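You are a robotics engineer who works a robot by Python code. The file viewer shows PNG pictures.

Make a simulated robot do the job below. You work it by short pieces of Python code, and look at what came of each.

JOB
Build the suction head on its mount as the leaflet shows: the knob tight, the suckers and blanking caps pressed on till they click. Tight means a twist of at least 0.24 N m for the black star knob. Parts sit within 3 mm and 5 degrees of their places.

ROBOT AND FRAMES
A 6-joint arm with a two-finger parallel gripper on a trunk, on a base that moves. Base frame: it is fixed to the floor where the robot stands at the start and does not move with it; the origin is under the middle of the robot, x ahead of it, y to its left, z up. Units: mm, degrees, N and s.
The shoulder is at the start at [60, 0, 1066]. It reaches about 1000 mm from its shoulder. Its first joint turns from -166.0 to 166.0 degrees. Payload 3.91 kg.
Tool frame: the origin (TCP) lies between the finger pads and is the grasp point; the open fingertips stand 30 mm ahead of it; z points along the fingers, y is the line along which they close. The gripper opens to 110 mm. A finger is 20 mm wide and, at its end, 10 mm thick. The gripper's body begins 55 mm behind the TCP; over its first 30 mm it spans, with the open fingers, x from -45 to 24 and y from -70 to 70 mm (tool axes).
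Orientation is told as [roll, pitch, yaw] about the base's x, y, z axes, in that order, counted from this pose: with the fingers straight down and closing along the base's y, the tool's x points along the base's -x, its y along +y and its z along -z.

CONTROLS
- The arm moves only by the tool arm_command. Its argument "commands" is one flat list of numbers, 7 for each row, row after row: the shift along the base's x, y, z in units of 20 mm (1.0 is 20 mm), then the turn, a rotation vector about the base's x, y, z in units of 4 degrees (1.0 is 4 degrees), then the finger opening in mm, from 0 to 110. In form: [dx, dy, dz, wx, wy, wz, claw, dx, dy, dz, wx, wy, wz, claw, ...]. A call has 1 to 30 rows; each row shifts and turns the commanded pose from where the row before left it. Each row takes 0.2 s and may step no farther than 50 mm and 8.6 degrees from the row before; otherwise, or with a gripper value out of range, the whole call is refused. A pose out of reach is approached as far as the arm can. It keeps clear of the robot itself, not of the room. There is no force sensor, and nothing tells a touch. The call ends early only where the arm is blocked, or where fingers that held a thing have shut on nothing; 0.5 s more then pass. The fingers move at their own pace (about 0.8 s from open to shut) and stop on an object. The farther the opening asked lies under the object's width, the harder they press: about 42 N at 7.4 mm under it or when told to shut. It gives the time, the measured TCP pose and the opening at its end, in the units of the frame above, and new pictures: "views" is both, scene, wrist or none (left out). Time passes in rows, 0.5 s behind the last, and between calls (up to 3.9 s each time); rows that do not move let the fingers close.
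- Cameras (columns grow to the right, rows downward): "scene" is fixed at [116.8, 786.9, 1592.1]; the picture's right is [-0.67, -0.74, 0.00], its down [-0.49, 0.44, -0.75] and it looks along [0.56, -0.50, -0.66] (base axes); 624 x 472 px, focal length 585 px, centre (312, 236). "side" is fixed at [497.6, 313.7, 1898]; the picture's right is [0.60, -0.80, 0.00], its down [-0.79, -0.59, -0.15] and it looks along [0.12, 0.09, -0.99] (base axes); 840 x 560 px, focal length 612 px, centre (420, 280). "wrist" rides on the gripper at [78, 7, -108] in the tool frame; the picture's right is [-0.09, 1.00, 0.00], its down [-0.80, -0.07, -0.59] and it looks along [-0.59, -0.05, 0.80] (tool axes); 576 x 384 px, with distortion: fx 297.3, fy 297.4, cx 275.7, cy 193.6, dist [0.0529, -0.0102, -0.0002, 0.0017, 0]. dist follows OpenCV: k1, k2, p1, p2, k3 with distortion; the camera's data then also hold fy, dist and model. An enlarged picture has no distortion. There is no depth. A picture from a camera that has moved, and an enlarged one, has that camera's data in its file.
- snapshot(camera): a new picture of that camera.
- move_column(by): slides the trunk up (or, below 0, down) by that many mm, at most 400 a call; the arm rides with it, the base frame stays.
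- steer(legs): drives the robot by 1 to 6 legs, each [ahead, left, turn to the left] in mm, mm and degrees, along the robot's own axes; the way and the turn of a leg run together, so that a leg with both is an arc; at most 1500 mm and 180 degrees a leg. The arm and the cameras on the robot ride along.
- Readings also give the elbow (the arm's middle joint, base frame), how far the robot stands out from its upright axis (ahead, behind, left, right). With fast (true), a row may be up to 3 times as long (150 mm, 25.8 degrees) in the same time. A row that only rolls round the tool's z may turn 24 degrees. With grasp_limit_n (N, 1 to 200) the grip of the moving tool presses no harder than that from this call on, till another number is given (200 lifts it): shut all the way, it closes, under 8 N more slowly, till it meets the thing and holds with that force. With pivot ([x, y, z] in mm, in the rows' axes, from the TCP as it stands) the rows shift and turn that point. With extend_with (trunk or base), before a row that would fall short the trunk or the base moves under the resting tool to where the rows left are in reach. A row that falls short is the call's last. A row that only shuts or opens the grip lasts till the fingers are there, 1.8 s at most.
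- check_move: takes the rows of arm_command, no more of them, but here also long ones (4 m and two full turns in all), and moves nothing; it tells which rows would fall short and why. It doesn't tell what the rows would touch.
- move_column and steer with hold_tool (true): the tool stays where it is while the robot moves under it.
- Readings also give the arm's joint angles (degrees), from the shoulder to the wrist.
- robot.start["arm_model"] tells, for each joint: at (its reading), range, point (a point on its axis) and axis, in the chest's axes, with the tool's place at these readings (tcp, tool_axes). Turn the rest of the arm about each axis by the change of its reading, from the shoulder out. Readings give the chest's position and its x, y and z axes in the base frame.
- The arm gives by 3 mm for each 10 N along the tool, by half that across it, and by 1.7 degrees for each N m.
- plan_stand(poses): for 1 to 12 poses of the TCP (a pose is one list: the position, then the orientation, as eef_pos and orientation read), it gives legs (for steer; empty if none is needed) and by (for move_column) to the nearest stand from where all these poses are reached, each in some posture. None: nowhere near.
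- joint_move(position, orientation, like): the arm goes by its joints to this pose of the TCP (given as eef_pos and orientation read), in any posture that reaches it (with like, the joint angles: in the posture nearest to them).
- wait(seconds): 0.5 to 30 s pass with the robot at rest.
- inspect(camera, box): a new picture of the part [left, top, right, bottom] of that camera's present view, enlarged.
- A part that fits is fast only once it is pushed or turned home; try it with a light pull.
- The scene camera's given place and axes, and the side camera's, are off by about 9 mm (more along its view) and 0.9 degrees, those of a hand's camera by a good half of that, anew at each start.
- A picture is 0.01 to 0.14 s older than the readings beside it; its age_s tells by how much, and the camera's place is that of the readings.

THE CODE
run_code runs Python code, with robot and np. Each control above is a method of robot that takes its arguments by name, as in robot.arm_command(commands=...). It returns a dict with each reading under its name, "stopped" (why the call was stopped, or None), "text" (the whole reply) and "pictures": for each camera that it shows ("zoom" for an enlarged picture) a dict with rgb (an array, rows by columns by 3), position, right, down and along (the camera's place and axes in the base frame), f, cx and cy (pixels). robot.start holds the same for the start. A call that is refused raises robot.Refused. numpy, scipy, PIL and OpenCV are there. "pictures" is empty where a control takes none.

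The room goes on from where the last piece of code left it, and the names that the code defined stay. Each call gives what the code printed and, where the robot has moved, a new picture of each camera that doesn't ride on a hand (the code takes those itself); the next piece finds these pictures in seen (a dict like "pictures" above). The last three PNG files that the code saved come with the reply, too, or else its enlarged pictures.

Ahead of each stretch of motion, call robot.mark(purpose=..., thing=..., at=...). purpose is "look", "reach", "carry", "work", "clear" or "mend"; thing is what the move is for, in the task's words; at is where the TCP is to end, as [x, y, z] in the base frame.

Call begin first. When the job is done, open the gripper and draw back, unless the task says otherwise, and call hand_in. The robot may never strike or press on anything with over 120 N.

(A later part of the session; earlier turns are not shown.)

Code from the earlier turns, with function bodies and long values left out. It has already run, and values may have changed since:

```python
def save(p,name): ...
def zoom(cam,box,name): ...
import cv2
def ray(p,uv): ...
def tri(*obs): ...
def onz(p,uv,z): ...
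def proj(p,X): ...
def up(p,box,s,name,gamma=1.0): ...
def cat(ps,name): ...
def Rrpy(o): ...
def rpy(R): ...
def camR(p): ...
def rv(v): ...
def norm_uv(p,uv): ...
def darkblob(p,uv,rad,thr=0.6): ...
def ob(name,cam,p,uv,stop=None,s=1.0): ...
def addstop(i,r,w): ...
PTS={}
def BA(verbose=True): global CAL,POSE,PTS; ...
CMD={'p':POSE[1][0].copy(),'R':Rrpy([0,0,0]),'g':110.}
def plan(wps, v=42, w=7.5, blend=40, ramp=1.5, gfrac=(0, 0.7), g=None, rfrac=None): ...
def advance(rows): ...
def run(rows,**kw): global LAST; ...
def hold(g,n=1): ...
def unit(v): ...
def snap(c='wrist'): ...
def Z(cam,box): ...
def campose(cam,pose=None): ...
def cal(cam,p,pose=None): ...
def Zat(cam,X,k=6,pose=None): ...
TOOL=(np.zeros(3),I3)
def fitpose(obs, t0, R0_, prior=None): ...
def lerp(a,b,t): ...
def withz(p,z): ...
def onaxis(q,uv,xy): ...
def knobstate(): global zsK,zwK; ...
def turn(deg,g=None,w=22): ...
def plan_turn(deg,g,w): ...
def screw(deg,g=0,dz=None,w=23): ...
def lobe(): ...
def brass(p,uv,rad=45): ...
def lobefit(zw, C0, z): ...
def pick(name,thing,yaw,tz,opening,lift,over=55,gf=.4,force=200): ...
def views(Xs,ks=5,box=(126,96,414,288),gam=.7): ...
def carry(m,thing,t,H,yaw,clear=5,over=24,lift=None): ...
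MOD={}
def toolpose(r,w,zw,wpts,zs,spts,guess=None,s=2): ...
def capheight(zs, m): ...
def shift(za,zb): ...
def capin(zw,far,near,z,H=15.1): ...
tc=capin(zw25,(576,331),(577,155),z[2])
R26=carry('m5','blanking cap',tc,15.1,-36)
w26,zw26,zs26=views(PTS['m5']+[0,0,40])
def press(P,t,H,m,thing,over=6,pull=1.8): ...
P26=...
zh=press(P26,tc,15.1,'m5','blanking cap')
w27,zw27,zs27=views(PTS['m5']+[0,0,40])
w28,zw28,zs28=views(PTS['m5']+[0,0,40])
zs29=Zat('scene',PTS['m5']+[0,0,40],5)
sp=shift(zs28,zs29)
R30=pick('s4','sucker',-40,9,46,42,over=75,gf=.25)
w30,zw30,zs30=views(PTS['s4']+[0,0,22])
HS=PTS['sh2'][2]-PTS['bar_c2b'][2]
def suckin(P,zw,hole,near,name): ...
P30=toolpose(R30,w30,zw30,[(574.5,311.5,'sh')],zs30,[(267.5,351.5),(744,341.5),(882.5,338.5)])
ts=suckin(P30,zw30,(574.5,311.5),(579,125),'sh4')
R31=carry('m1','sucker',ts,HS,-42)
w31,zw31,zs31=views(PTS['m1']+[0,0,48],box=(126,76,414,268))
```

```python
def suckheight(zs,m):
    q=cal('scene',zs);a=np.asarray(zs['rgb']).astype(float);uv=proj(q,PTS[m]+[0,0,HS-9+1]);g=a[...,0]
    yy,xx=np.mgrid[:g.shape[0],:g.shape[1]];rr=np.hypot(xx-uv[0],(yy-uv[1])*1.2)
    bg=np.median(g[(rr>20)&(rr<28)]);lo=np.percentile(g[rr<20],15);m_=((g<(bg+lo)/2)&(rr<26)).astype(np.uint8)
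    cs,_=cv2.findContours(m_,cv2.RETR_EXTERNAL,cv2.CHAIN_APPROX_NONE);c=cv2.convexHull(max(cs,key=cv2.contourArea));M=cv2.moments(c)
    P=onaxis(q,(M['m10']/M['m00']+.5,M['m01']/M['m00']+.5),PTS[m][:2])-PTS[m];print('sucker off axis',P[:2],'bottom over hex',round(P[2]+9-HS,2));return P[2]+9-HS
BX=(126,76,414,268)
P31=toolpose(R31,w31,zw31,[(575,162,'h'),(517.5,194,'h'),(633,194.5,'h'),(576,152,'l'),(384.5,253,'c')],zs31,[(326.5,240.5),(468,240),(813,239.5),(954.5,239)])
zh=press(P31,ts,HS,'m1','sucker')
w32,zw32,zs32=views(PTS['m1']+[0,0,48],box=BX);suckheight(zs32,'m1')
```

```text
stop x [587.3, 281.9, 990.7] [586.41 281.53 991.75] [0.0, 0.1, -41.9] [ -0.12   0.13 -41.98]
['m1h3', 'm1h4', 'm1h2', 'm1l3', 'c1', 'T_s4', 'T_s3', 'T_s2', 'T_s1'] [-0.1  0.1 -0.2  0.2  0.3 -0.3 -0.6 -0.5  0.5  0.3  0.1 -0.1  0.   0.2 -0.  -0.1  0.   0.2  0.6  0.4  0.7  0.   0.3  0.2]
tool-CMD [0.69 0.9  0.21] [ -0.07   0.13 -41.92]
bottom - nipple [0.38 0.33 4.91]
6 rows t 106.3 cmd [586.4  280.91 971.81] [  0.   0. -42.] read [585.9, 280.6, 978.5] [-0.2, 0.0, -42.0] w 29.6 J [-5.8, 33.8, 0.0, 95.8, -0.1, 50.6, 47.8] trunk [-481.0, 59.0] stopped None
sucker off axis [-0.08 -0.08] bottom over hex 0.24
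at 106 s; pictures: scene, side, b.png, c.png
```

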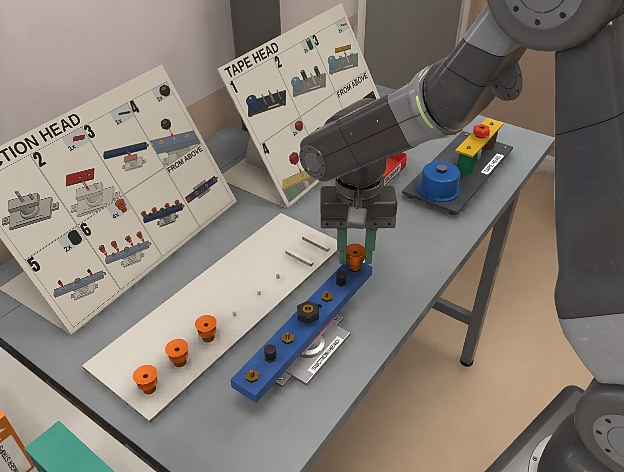

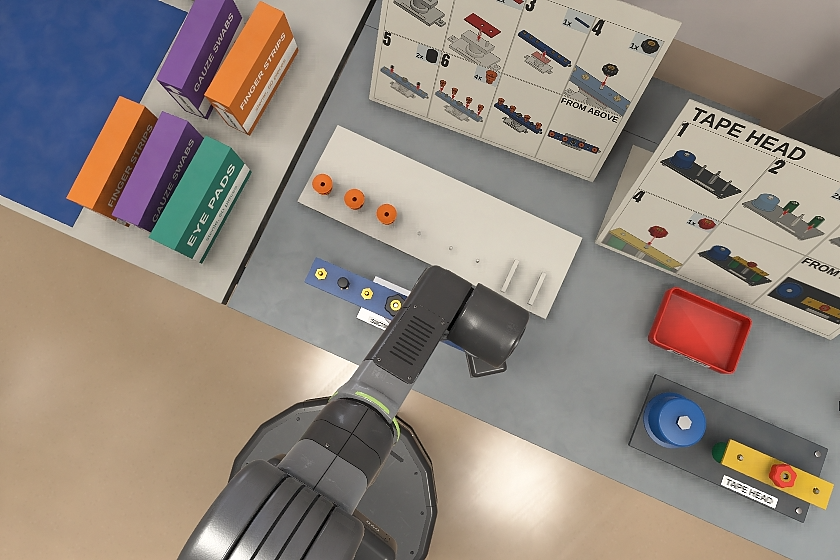

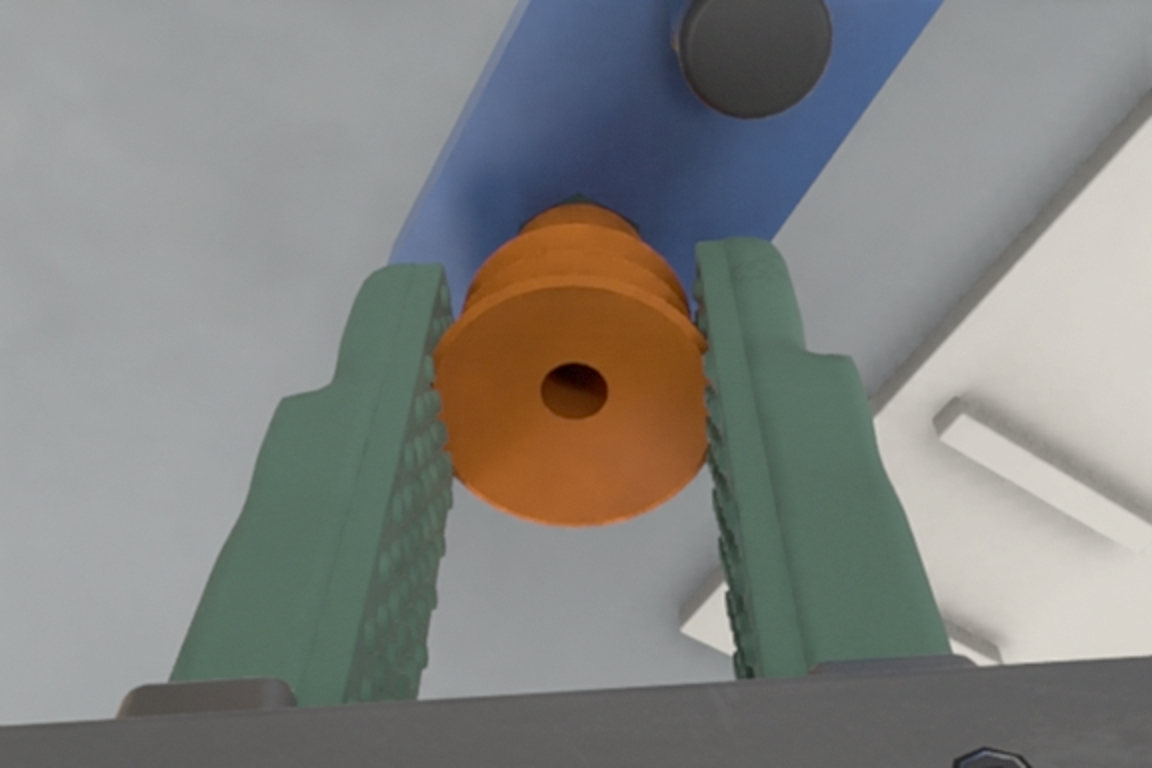

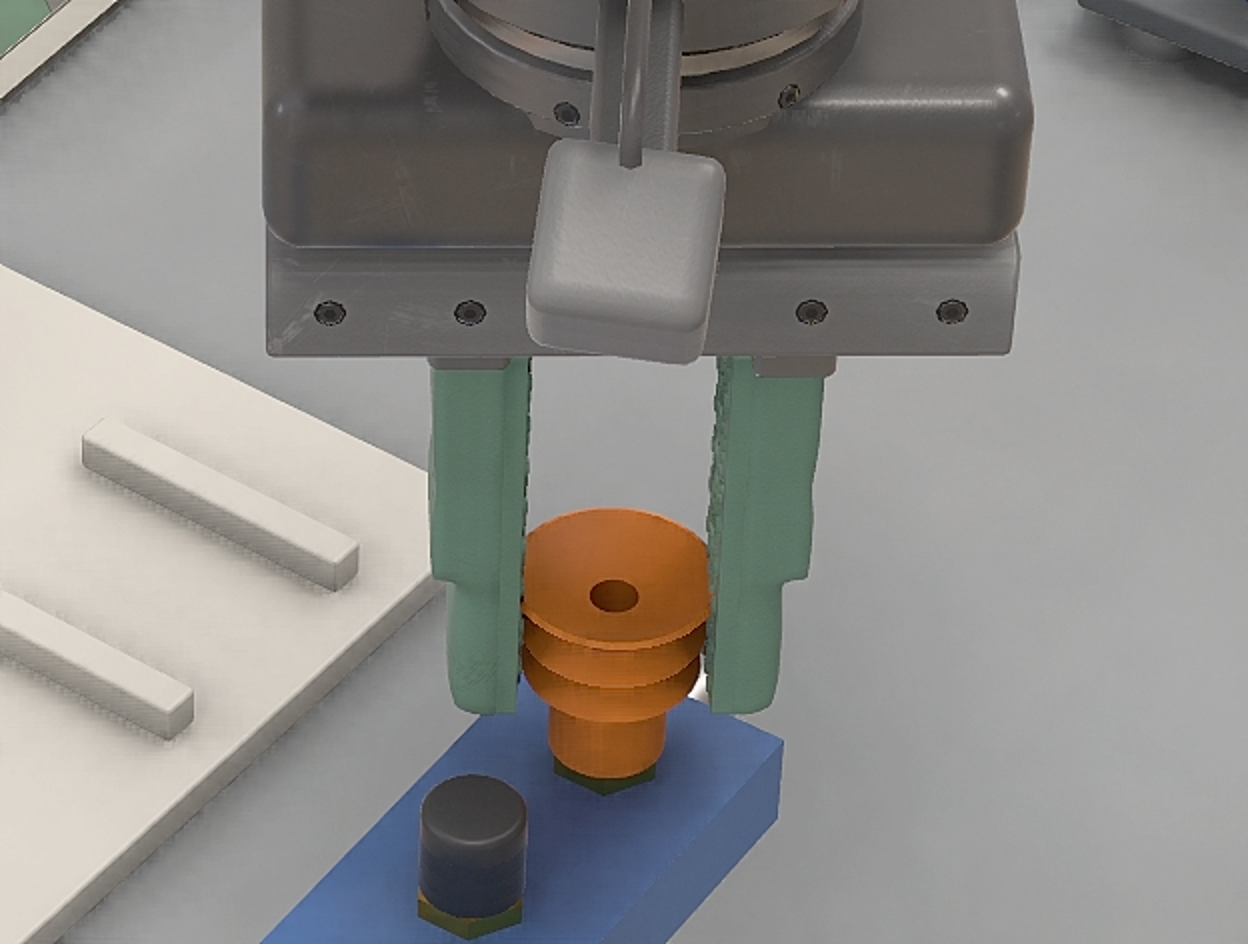

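```python
def pull_release(m,zs_a):
    h0=suckheight(zs_a,m);assert abs(h0)<0.8
    run(plan([(withz(CMD['p'],zh+1.7),None)],v=5))
    zb=Zat('scene',PTS[m]+[0,0,48],5);h1=suckheight(zb,m);shift(zs_a,zb);assert h1-h0<0.5
    robot.mark(purpose='clear',thing='sucker',at=CMD['p'].round(1).tolist())
    run(hold(46))
    zc=Zat('scene',PTS[m]+[0,0,48],5);suckheight(zc,m);sp=shift(zb,zc);up(zc,(0,0,624,472),1.5,'a.png');assert sp>0.7
pull_release('m1',zs32)
R33=pick('s3','sucker',-40,9,46,50,over=75)
w33,zw33,zs33=views(PTS['s3']+[0,0,22])
```

```text
sucker off axis [-0.08 -0.08] bottom over hex 0.24
4 rows t 107.3 cmd [586.4  280.91 979.51] [  0.   0. -42.] read [585.9, 280.6, 978.6] [-0.2, 0.0, -42.0] w 29.6 J [-5.8, 33.6, 0.0, 95.9, -0.1, 50.6, 47.8] trunk [-481.0, 59.0] stopped None
sucker off axis [-0.08 -0.08] bottom over hex 0.26
hand rose by [0.06, 0.06, 0.05]
1 rows t 108.7 cmd [586.4  280.91 979.51] [  0.   0. -42.] read [586.9, 282.2, 979.1] [-0.3, 0.1, -42.0] w 45.5 J [-5.9, 33.6, 0.0, 95.7, -0.1, 50.9, 47.9] trunk [-481.0, 59.0] stopped None
sucker off axis [-0.04 -0.04] bottom over hex 0.27
hand rose by [1.48, 1.48, 1.3]
14 rows t 113.3 cmd [671.74 516.22 911.65] [  0.   0. -40.] read [671.6, 515.8, 911.0] [-0.4, -0.2, -39.9] w 29.5 J [-28.6, 52.1, 0.0, 74.2, -0.3, 53.9, 68.8] trunk [-481.0, 59.0] stopped None
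at 113 s; pictures: scene, side, a.png, b.png, c.png
```

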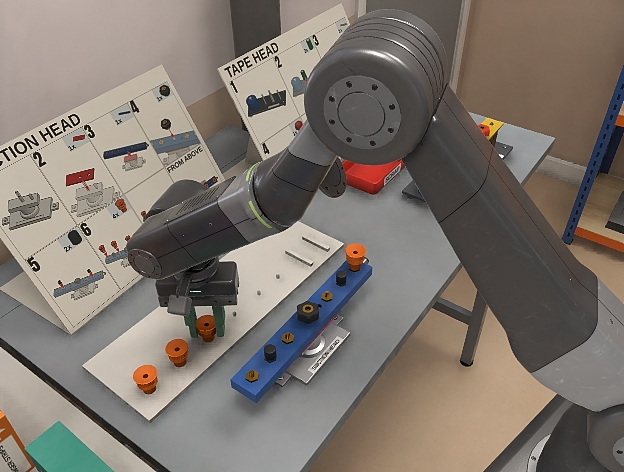

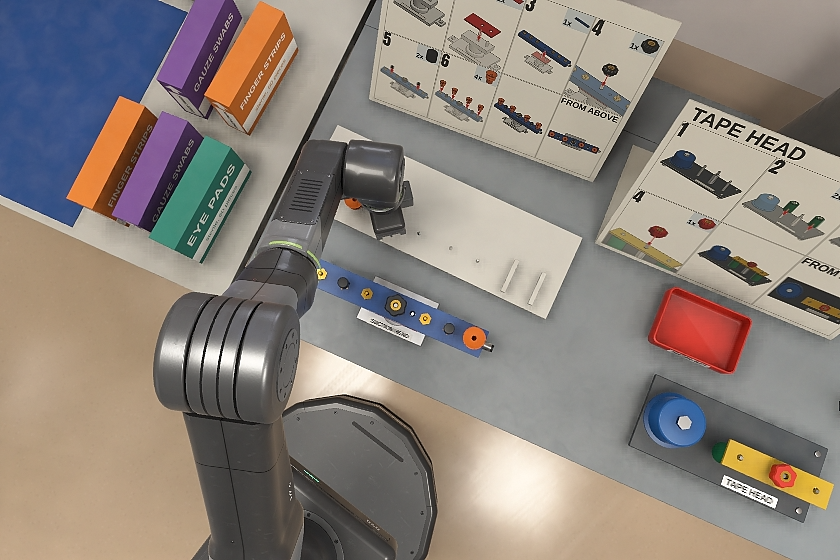

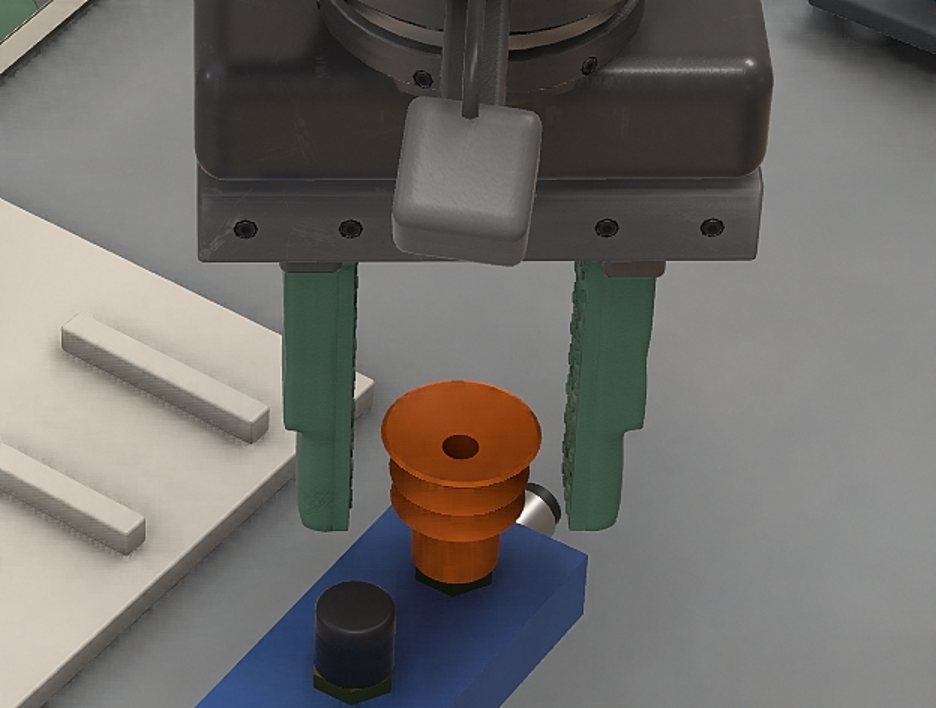

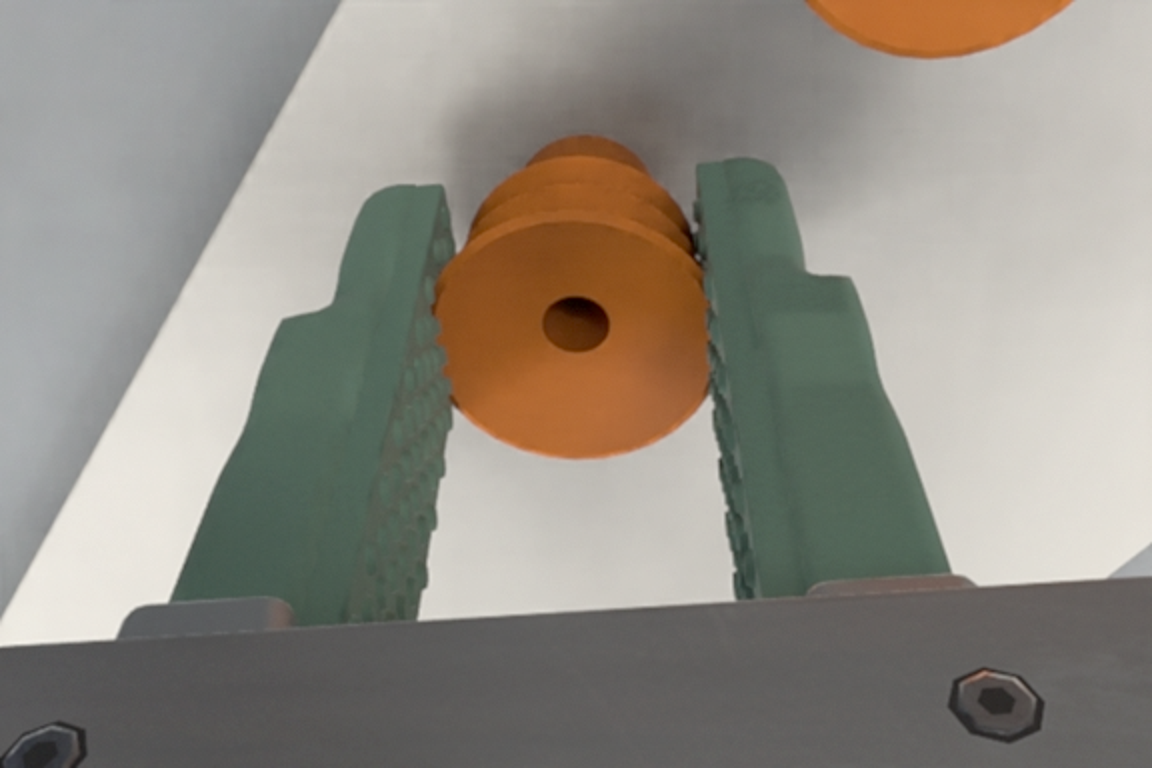

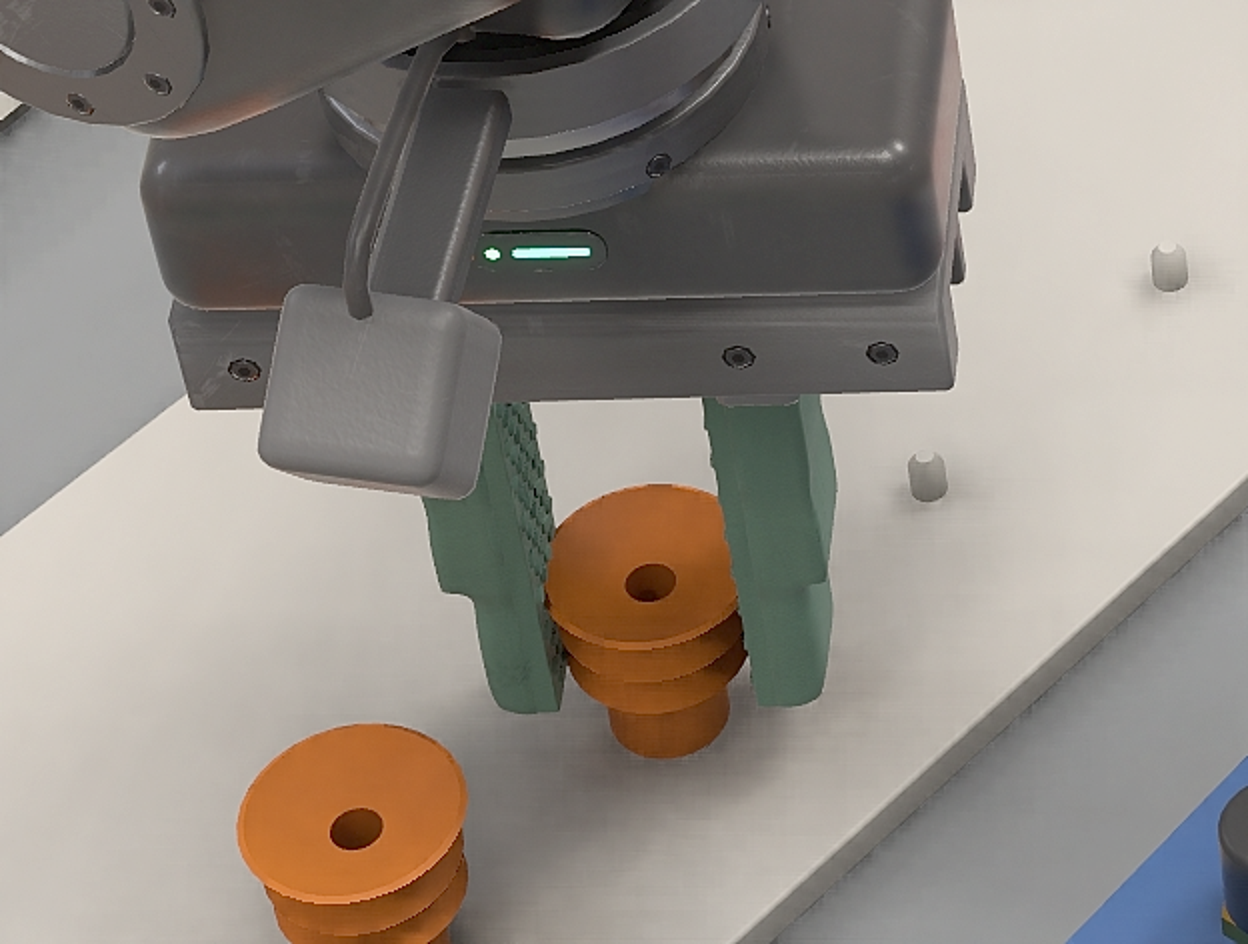

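```python
MOD['held']=onz(cal('scene',zs33),np.array((650.5,582))/2,PTS['sh3'][2]);print(MOD['held']-PTS['sh3'])
P33=toolpose(R33,w33,zw33,[(576,324,'held')],zs33,[(244.5,370),(738.5,356.5),(882.5,353)])
ts=suckin(P33,zw33,(576,324),(586,135),'sh3')
R34=carry('m3','sucker',ts,HS,-42)
w34,zw34,zs34=views(PTS['m3']+[0,0,48],box=BX)
```

```text
[-0.1  -1.01  0.  ]
stop x [671.6, 515.8, 911.0] [671.33 517.08 911.16] [-0.4, -0.2, -39.9] [ -0.29  -0.12 -40.17]
['held', 'T_s4', 'T_s2', 'T_s1'] [ 0.4 -0.2  0.3  0.1 -0.1  0.1 -0.6 -0.1  0.3  0.2 -0.2  0.3 -0.1  0.1]
tool-CMD [-0.02  0.43 -0.77] [ -0.32  -0.15 -40.03]
expected [ 0.1   0.96 12.07] hole [-0.49  0.07 12.07] stem near edge [ 8.92  1.86 42.72] r 9.411612697251272
9 rows t 116.2 cmd [567.53 359.59 990.76] [  0.   0. -42.] read [567.6, 360.1, 991.1] [0.0, 0.3, -41.7] w 29.5 J [-16.4, 31.0, 0.0, 97.8, 0.3, 51.3, 57.9] trunk [-481.0, 59.0] stopped None
at 116 s; pictures: scene, side, b.png, c.png
```

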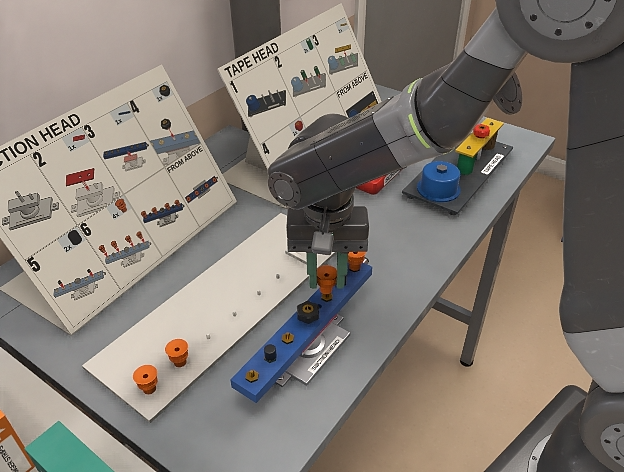

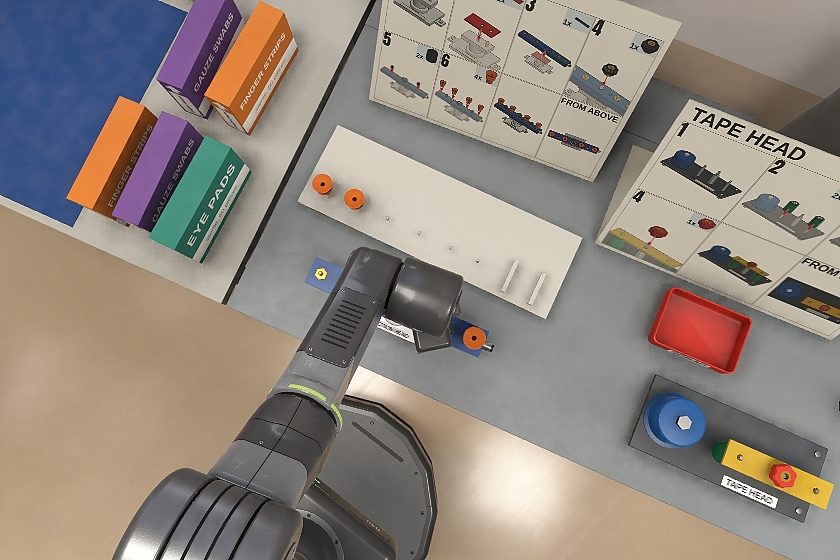

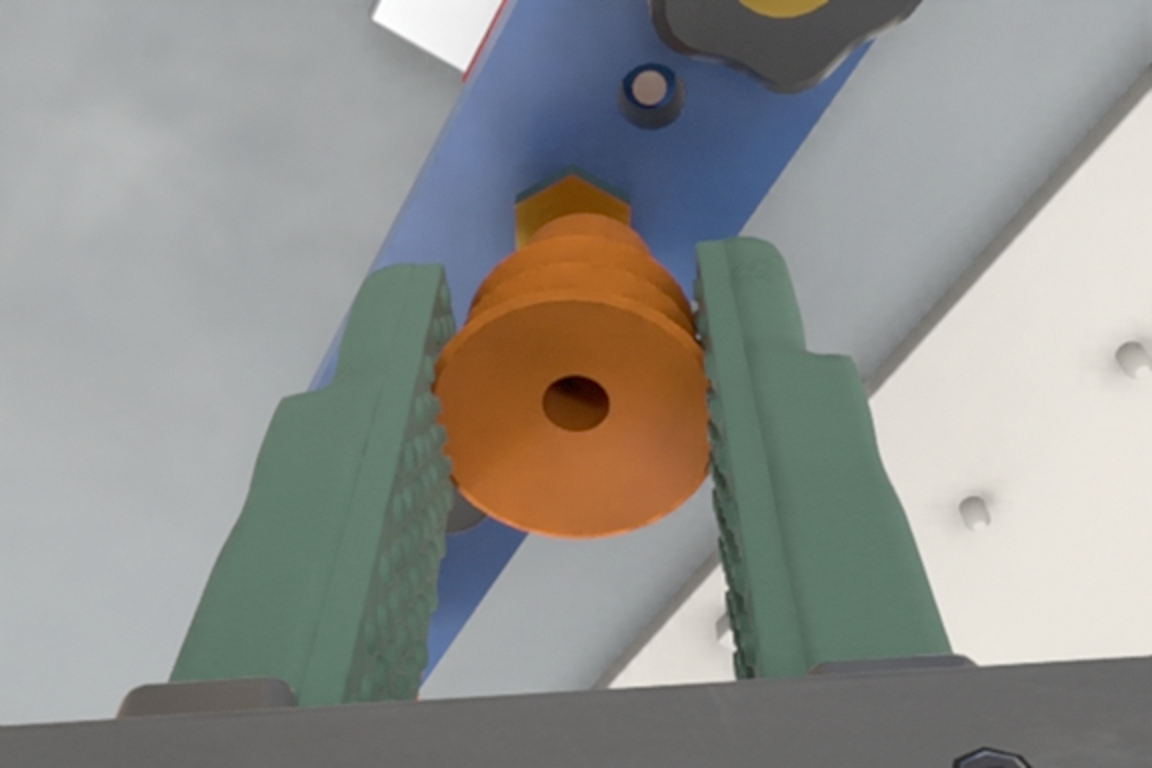

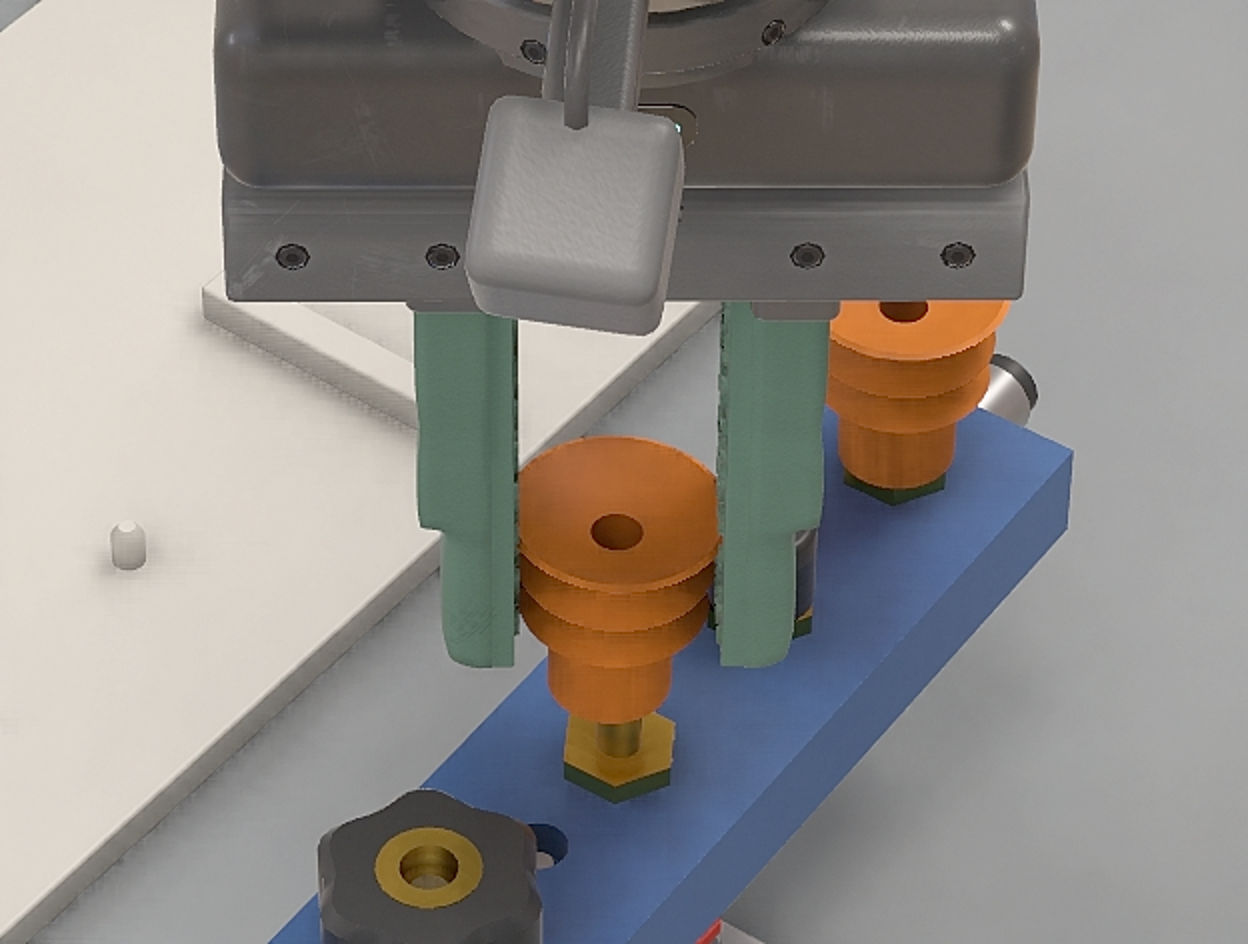

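```python
MOD.pop('held')
P34=toolpose(R34,w34,zw34,[(572.5,174,'h'),(514.5,205,'h'),(630,205.5,'h'),(649,87.5,'dowel')],zs34,[(292.5,256.5),(442,256.5),(808,255.5),(958,255)])
def stem_y(P,zs,hole,stem,t):
    q=cal('scene',zs);out=[]
    for uv in(hole,stem):
        o,d=ray(q,np.array(uv)/2);o=P[1].T@(o-P[0]);d=P[1].T@d;out.append(o+d*(t[0]-o[0])/d[0])
    print('scene: hole, stem in tool',out);return out
hh,ss=stem_y(P34,zs34,(617,532),(610,678),ts)
print(onz(cal('wrist',zw34,TOOL),np.array((585,214))/2,ts[2]+HS))
stem_y(P31,zs31,(613.5,532),(605.5,674),np.array([.63,0,13]))
```

```text
stop x [567.6, 360.1, 991.1] [568.32 361.04 991.69] [0.0, 0.3, -41.7] [ -0.06   0.31 -41.68]
['m3h3', 'm3h4', 'm3h2', 'dowel_top', 'T_s4', 'T_s3', 'T_s2', 'T_s1'] [ 0.5 -0.5  0.8  0.1  1.1 -0.1  0.7  0.2 -1.1 -0.2 -0.6 -0.3 -0.7  0.1 -0.6  0.5  0.3  0.2 -0.1  2.1 -1.8  0.6]
tool-CMD [0.78 1.14 0.52] [  0.19   0.31 -41.64]
scene: hole, stem in tool [array([-0.49, -0.14, 12.05]), array([-0.49,  0.6 , 42.88])]
[ 8.92  1.73 42.72]
scene: hole, stem in tool [array([ 0.63, -0.  , 13.2 ]), array([ 0.63,  0.14, 43.59])]
at 116 s; pictures: none, as the robot has not moved
```

```python
def press2(P,top,bot,m,over=6):
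    e=P[0]+P[1]@bot-PTS[m];a=P[1]@unit(bot-top);w_=np.degrees(np.cross(a,[0,0,-1]));print('bottom - nipple',e,'turn',w_)
    assert np.hypot(*e[:2])<2.8 and 2.5<e[2]<8 and np.linalg.norm(w_)<3
    Rn=rv(w_)@CMD['R'];p0=CMD['p'].copy();c=(-e-(Rn-CMD['R'])@bot)*[1,1,0];zh=p0[2]-e[2]-9
    robot.mark(purpose='work',thing='sucker',at=withz(p0+c,zh).round(1).tolist())
    run(plan([(p0+c+[0,0,-2],Rn),(withz(p0+c,zh-over),Rn)],v=4.5,w=1.5,blend=1));return zh
zh=press2(P34,np.array([-.49,-.05,12.07]),np.array([-.49,.62,12.07+HS]),'m3')
w35,zw35,zs35=views(PTS['m3']+[0,0,48],box=BX);suckheight(zs35,'m3')
```

```text
bottom - nipple [0.87 1.22 5.23] turn [-1.28  0.73  0.  ]
7 rows t 117.7 cmd [567.2  359.33 970.54] [ -1.44  -0.32 -42.  ] read [566.4, 359.2, 976.9] [-1.7, -0.5, -42.0] w 29.5 J [-17.1, 32.9, 0.0, 98.2, -1.5, 50.3, 60.0] trunk [-481.0, 59.0] stopped None
sucker off axis [-0.11 -0.12] bottom over hex 0.22
at 118 s; pictures: scene, side, b.png, c.png
```

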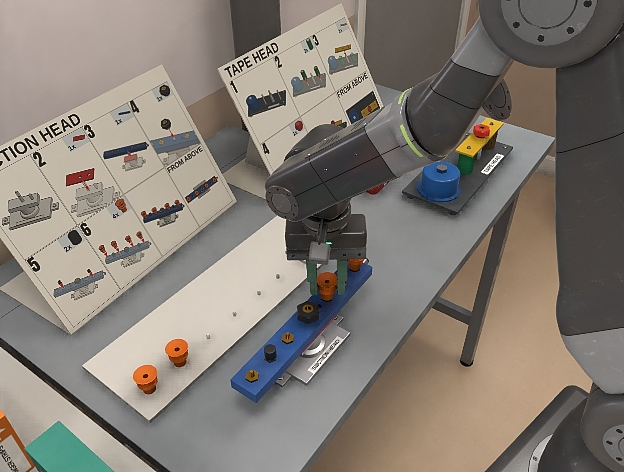

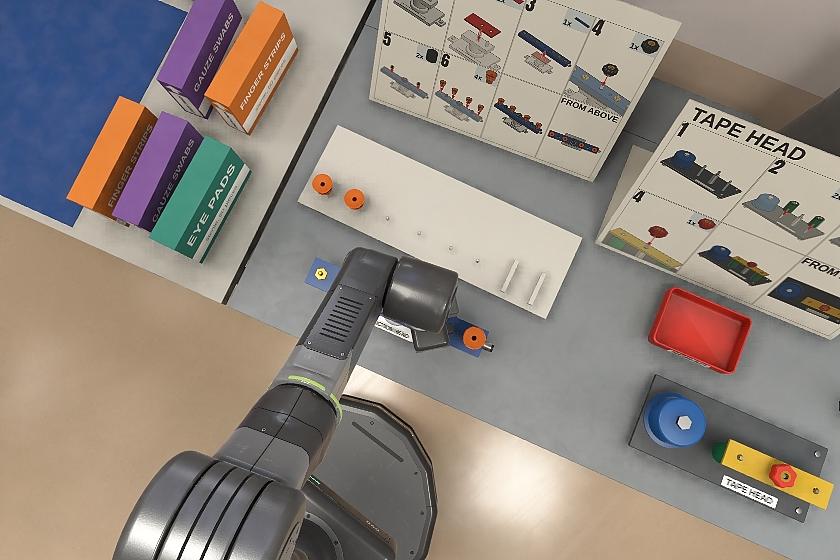

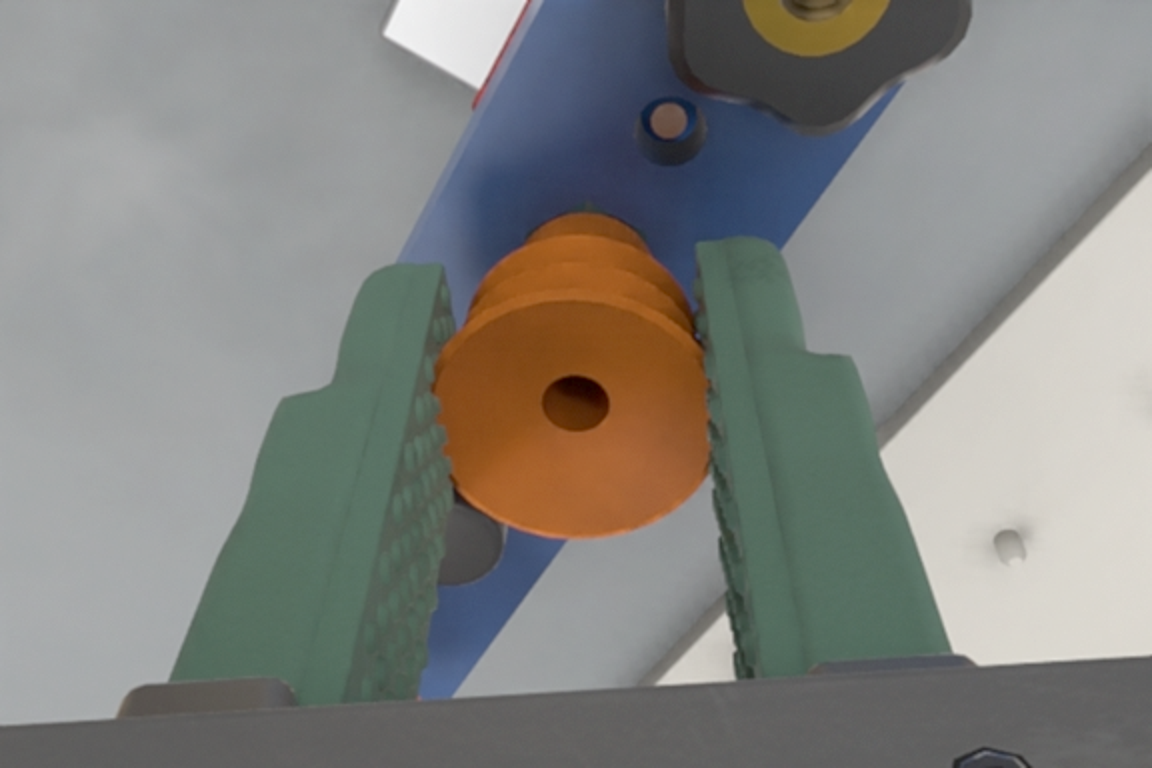

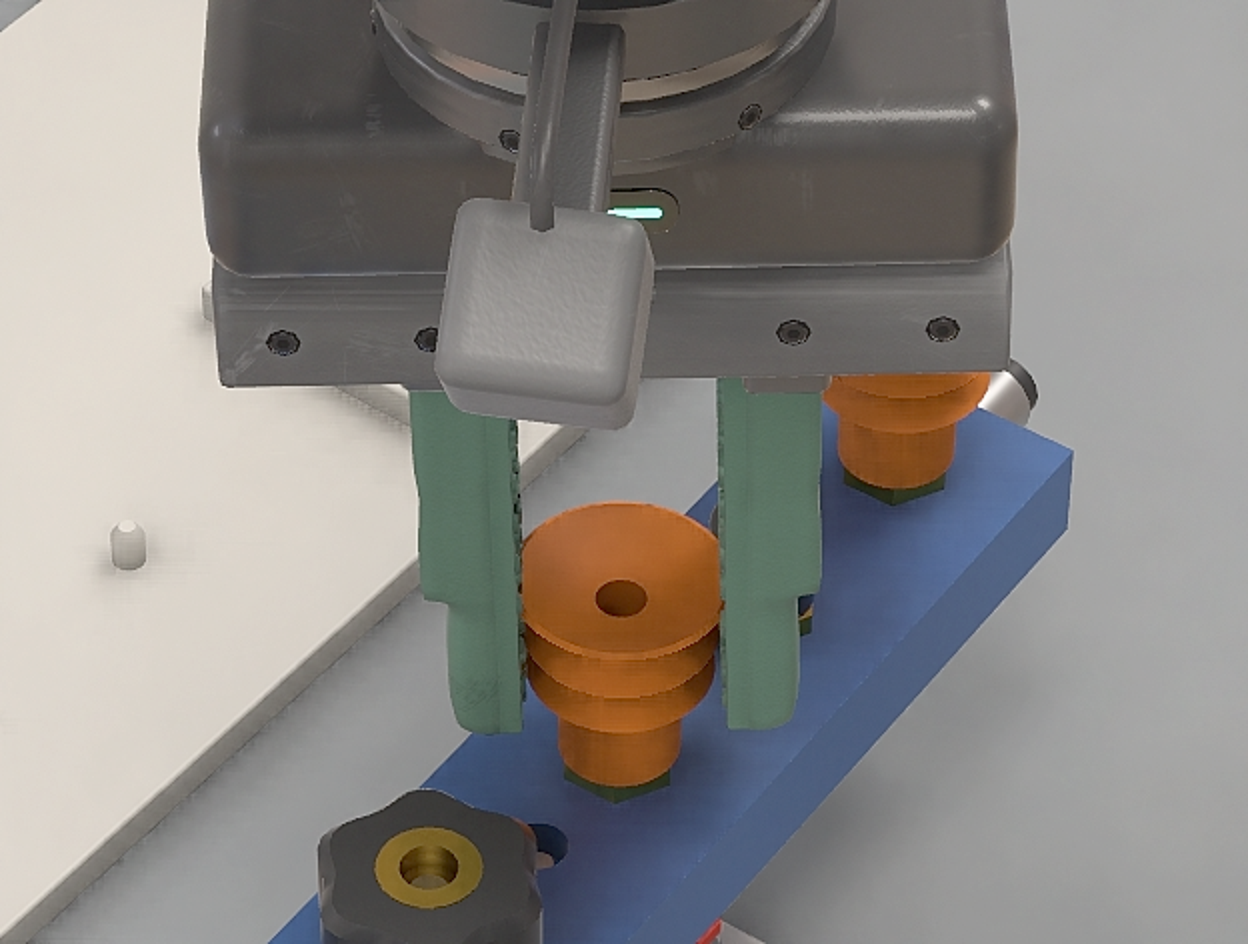

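```python
pull_release('m3',zs35)
OFFB=np.array([.3,.6,0])
R36=pick('s2','sucker',-38,9,46,50,over=75)
w36,zw36,zs36=views(PTS['s2']+[0,0,22])
```

```text
sucker off axis [-0.11 -0.12] bottom over hex 0.22
4 rows t 118.6 cmd [567.2  359.33 978.24] [ -1.44  -0.32 -42.  ] read [566.5, 359.2, 977.0] [-1.6, -0.5, -42.0] w 29.5 J [-17.1, 32.6, 0.0, 98.3, -1.5, 50.3, 60.0] trunk [-481.0, 59.0] stopped None
sucker off axis [-0.06 -0.06] bottom over hex 0.29
hand rose by [-0.01, -0.01, 0.02]
1 rows t 119.4 cmd [567.2  359.33 978.24] [ -1.44  -0.32 -42.  ] read [569.1, 360.6, 978.5] [-1.7, -0.5, -42.0] w 45.4 J [-17.0, 32.6, 0.0, 98.1, -1.5, 50.4, 60.0] trunk [-481.0, 59.0] stopped None
sucker off axis [-0.09 -0.09] bottom over hex 0.28
hand rose by [1.5, 1.5, 1.47]
14 rows t 124.0 cmd [660.6  575.51 911.85] [  0.  -0. -38.] read [660.8, 576.0, 910.5] [-0.2, 0.0, -37.8] w 29.4 J [-34.0, 53.5, 0.0, 70.8, 0.1, 55.7, 71.9] trunk [-481.0, 59.0] stopped None
at 124 s; pictures: scene, side, a.png, b.png, c.png
```

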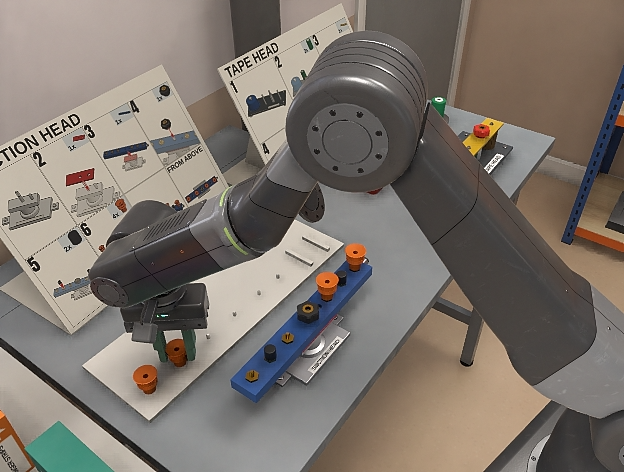

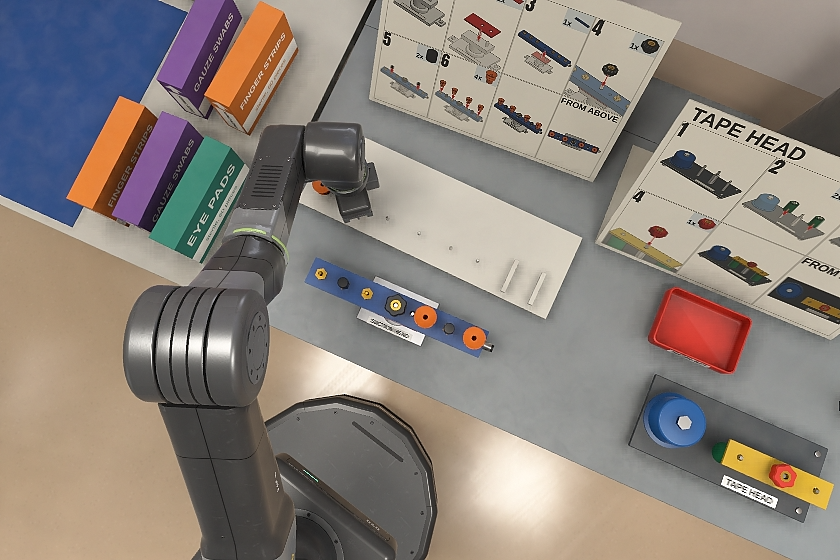

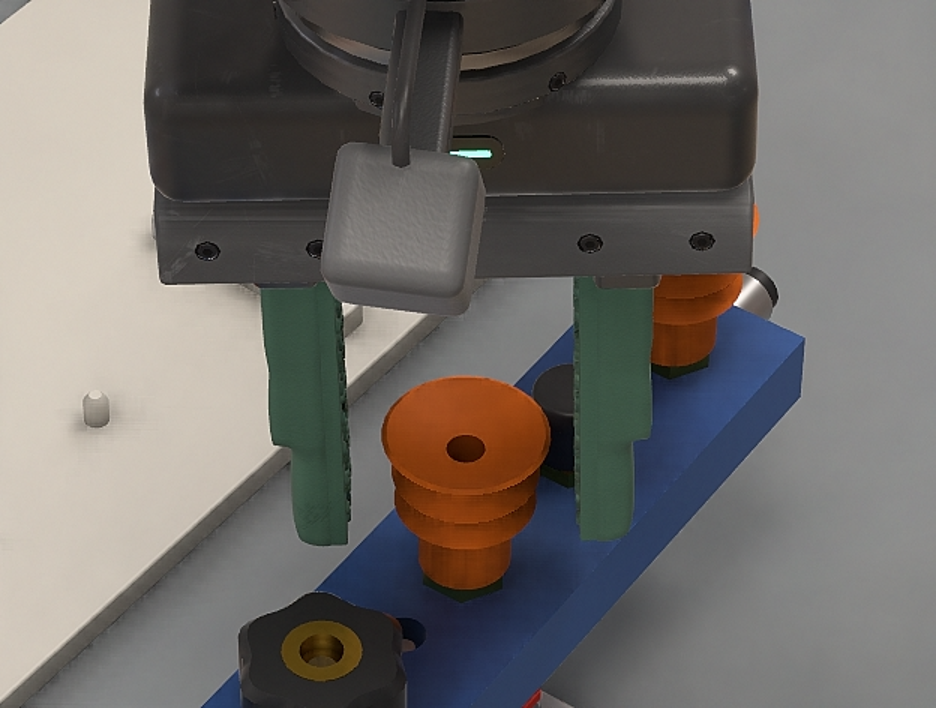

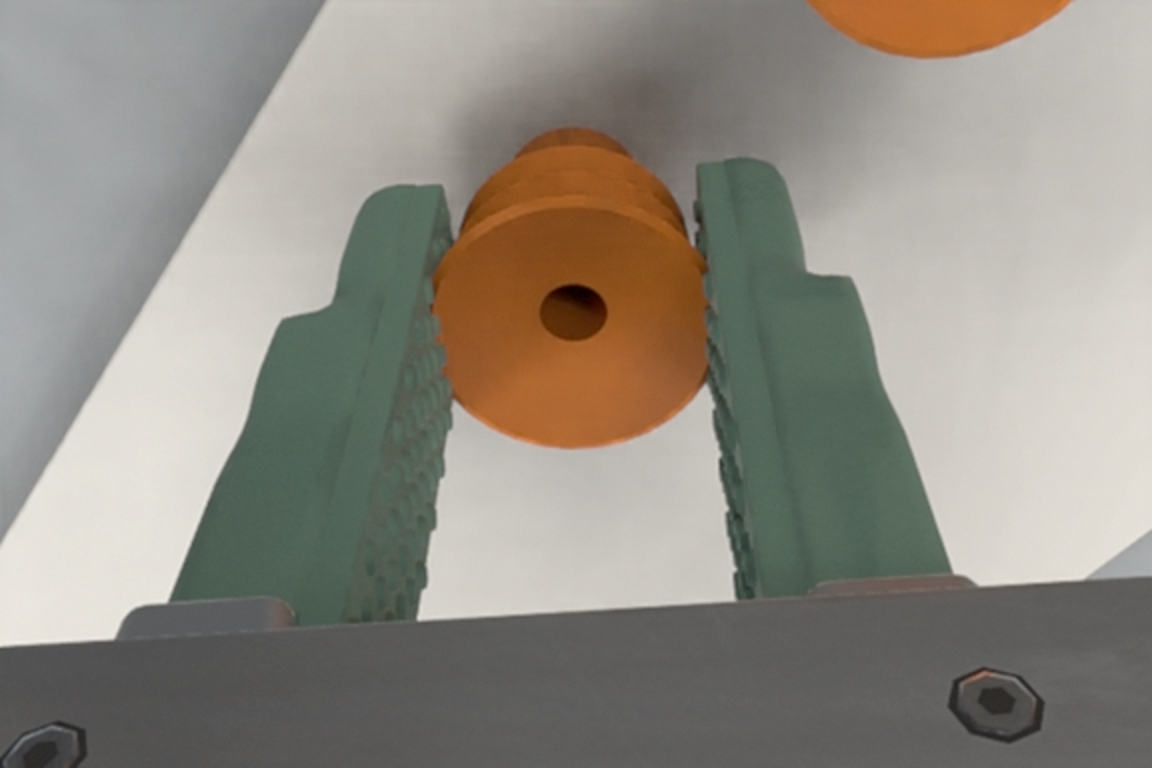

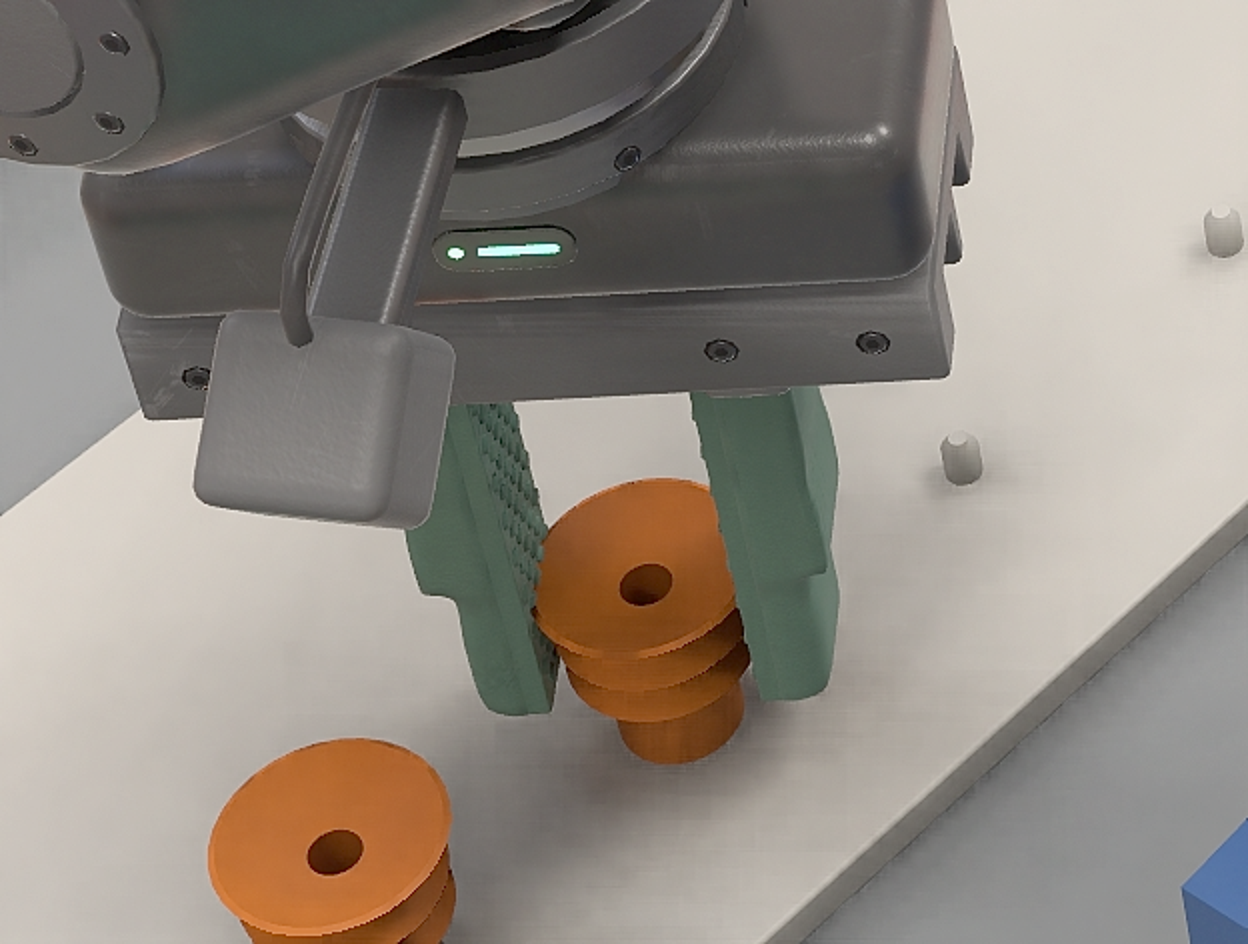

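```python
MOD['held']=onz(cal('scene',zs36),np.array((646,584.5))/2,PTS['sh2'][2]);print(MOD['held']-PTS['sh2'])
P36=toolpose(R36,w36,zw36,[(573.5,312.5,'held')],zs36,[(199,378.5),(721.5,351),(873,343)]);MOD.pop('held')
ts=suckin(P36,zw36,(573.5,312.5),(573.5,127),'sh2')
OFFM=np.array([.5,.8,.3])
R37=carry('m4','sucker',ts,HS,-40)
w37,zw37,zs37=views(PTS['m4']+[0,0,48],box=BX)
```

```text
[0.6  0.22 0.  ]
stop x [660.8, 576.0, 910.5] [661.3  576.28 913.81] [-0.2, 0.0, -37.8] [ -0.04   0.16 -37.99]
['held', 'T_s4', 'T_s2', 'T_s1'] [ 0.6 -0.2  0.2  0.1 -0.3 -0.  -0.7  0.1  0.9 -0.  -0.3  0.5 -0.2  0.2]
tool-CMD [1.35 0.61 0.02] [ -0.08   0.09 -37.88]
expected [ 0.7  -0.61 13.27] hole [ 0.34 -0.16 13.27] stem near edge [ 9.65  0.26 43.91] r 9.314442885936373
9 rows t 126.2 cmd [545.06 456.2  991.96] [ -0.   0. -40.] read [544.6, 457.0, 993.3] [0.0, 0.1, -39.8] w 29.4 J [-29.4, 30.9, 0.0, 97.5, 0.1, 51.6, 69.1] trunk [-481.0, 59.0] stopped None
at 126 s; pictures: scene, side, b.png, c.png
```

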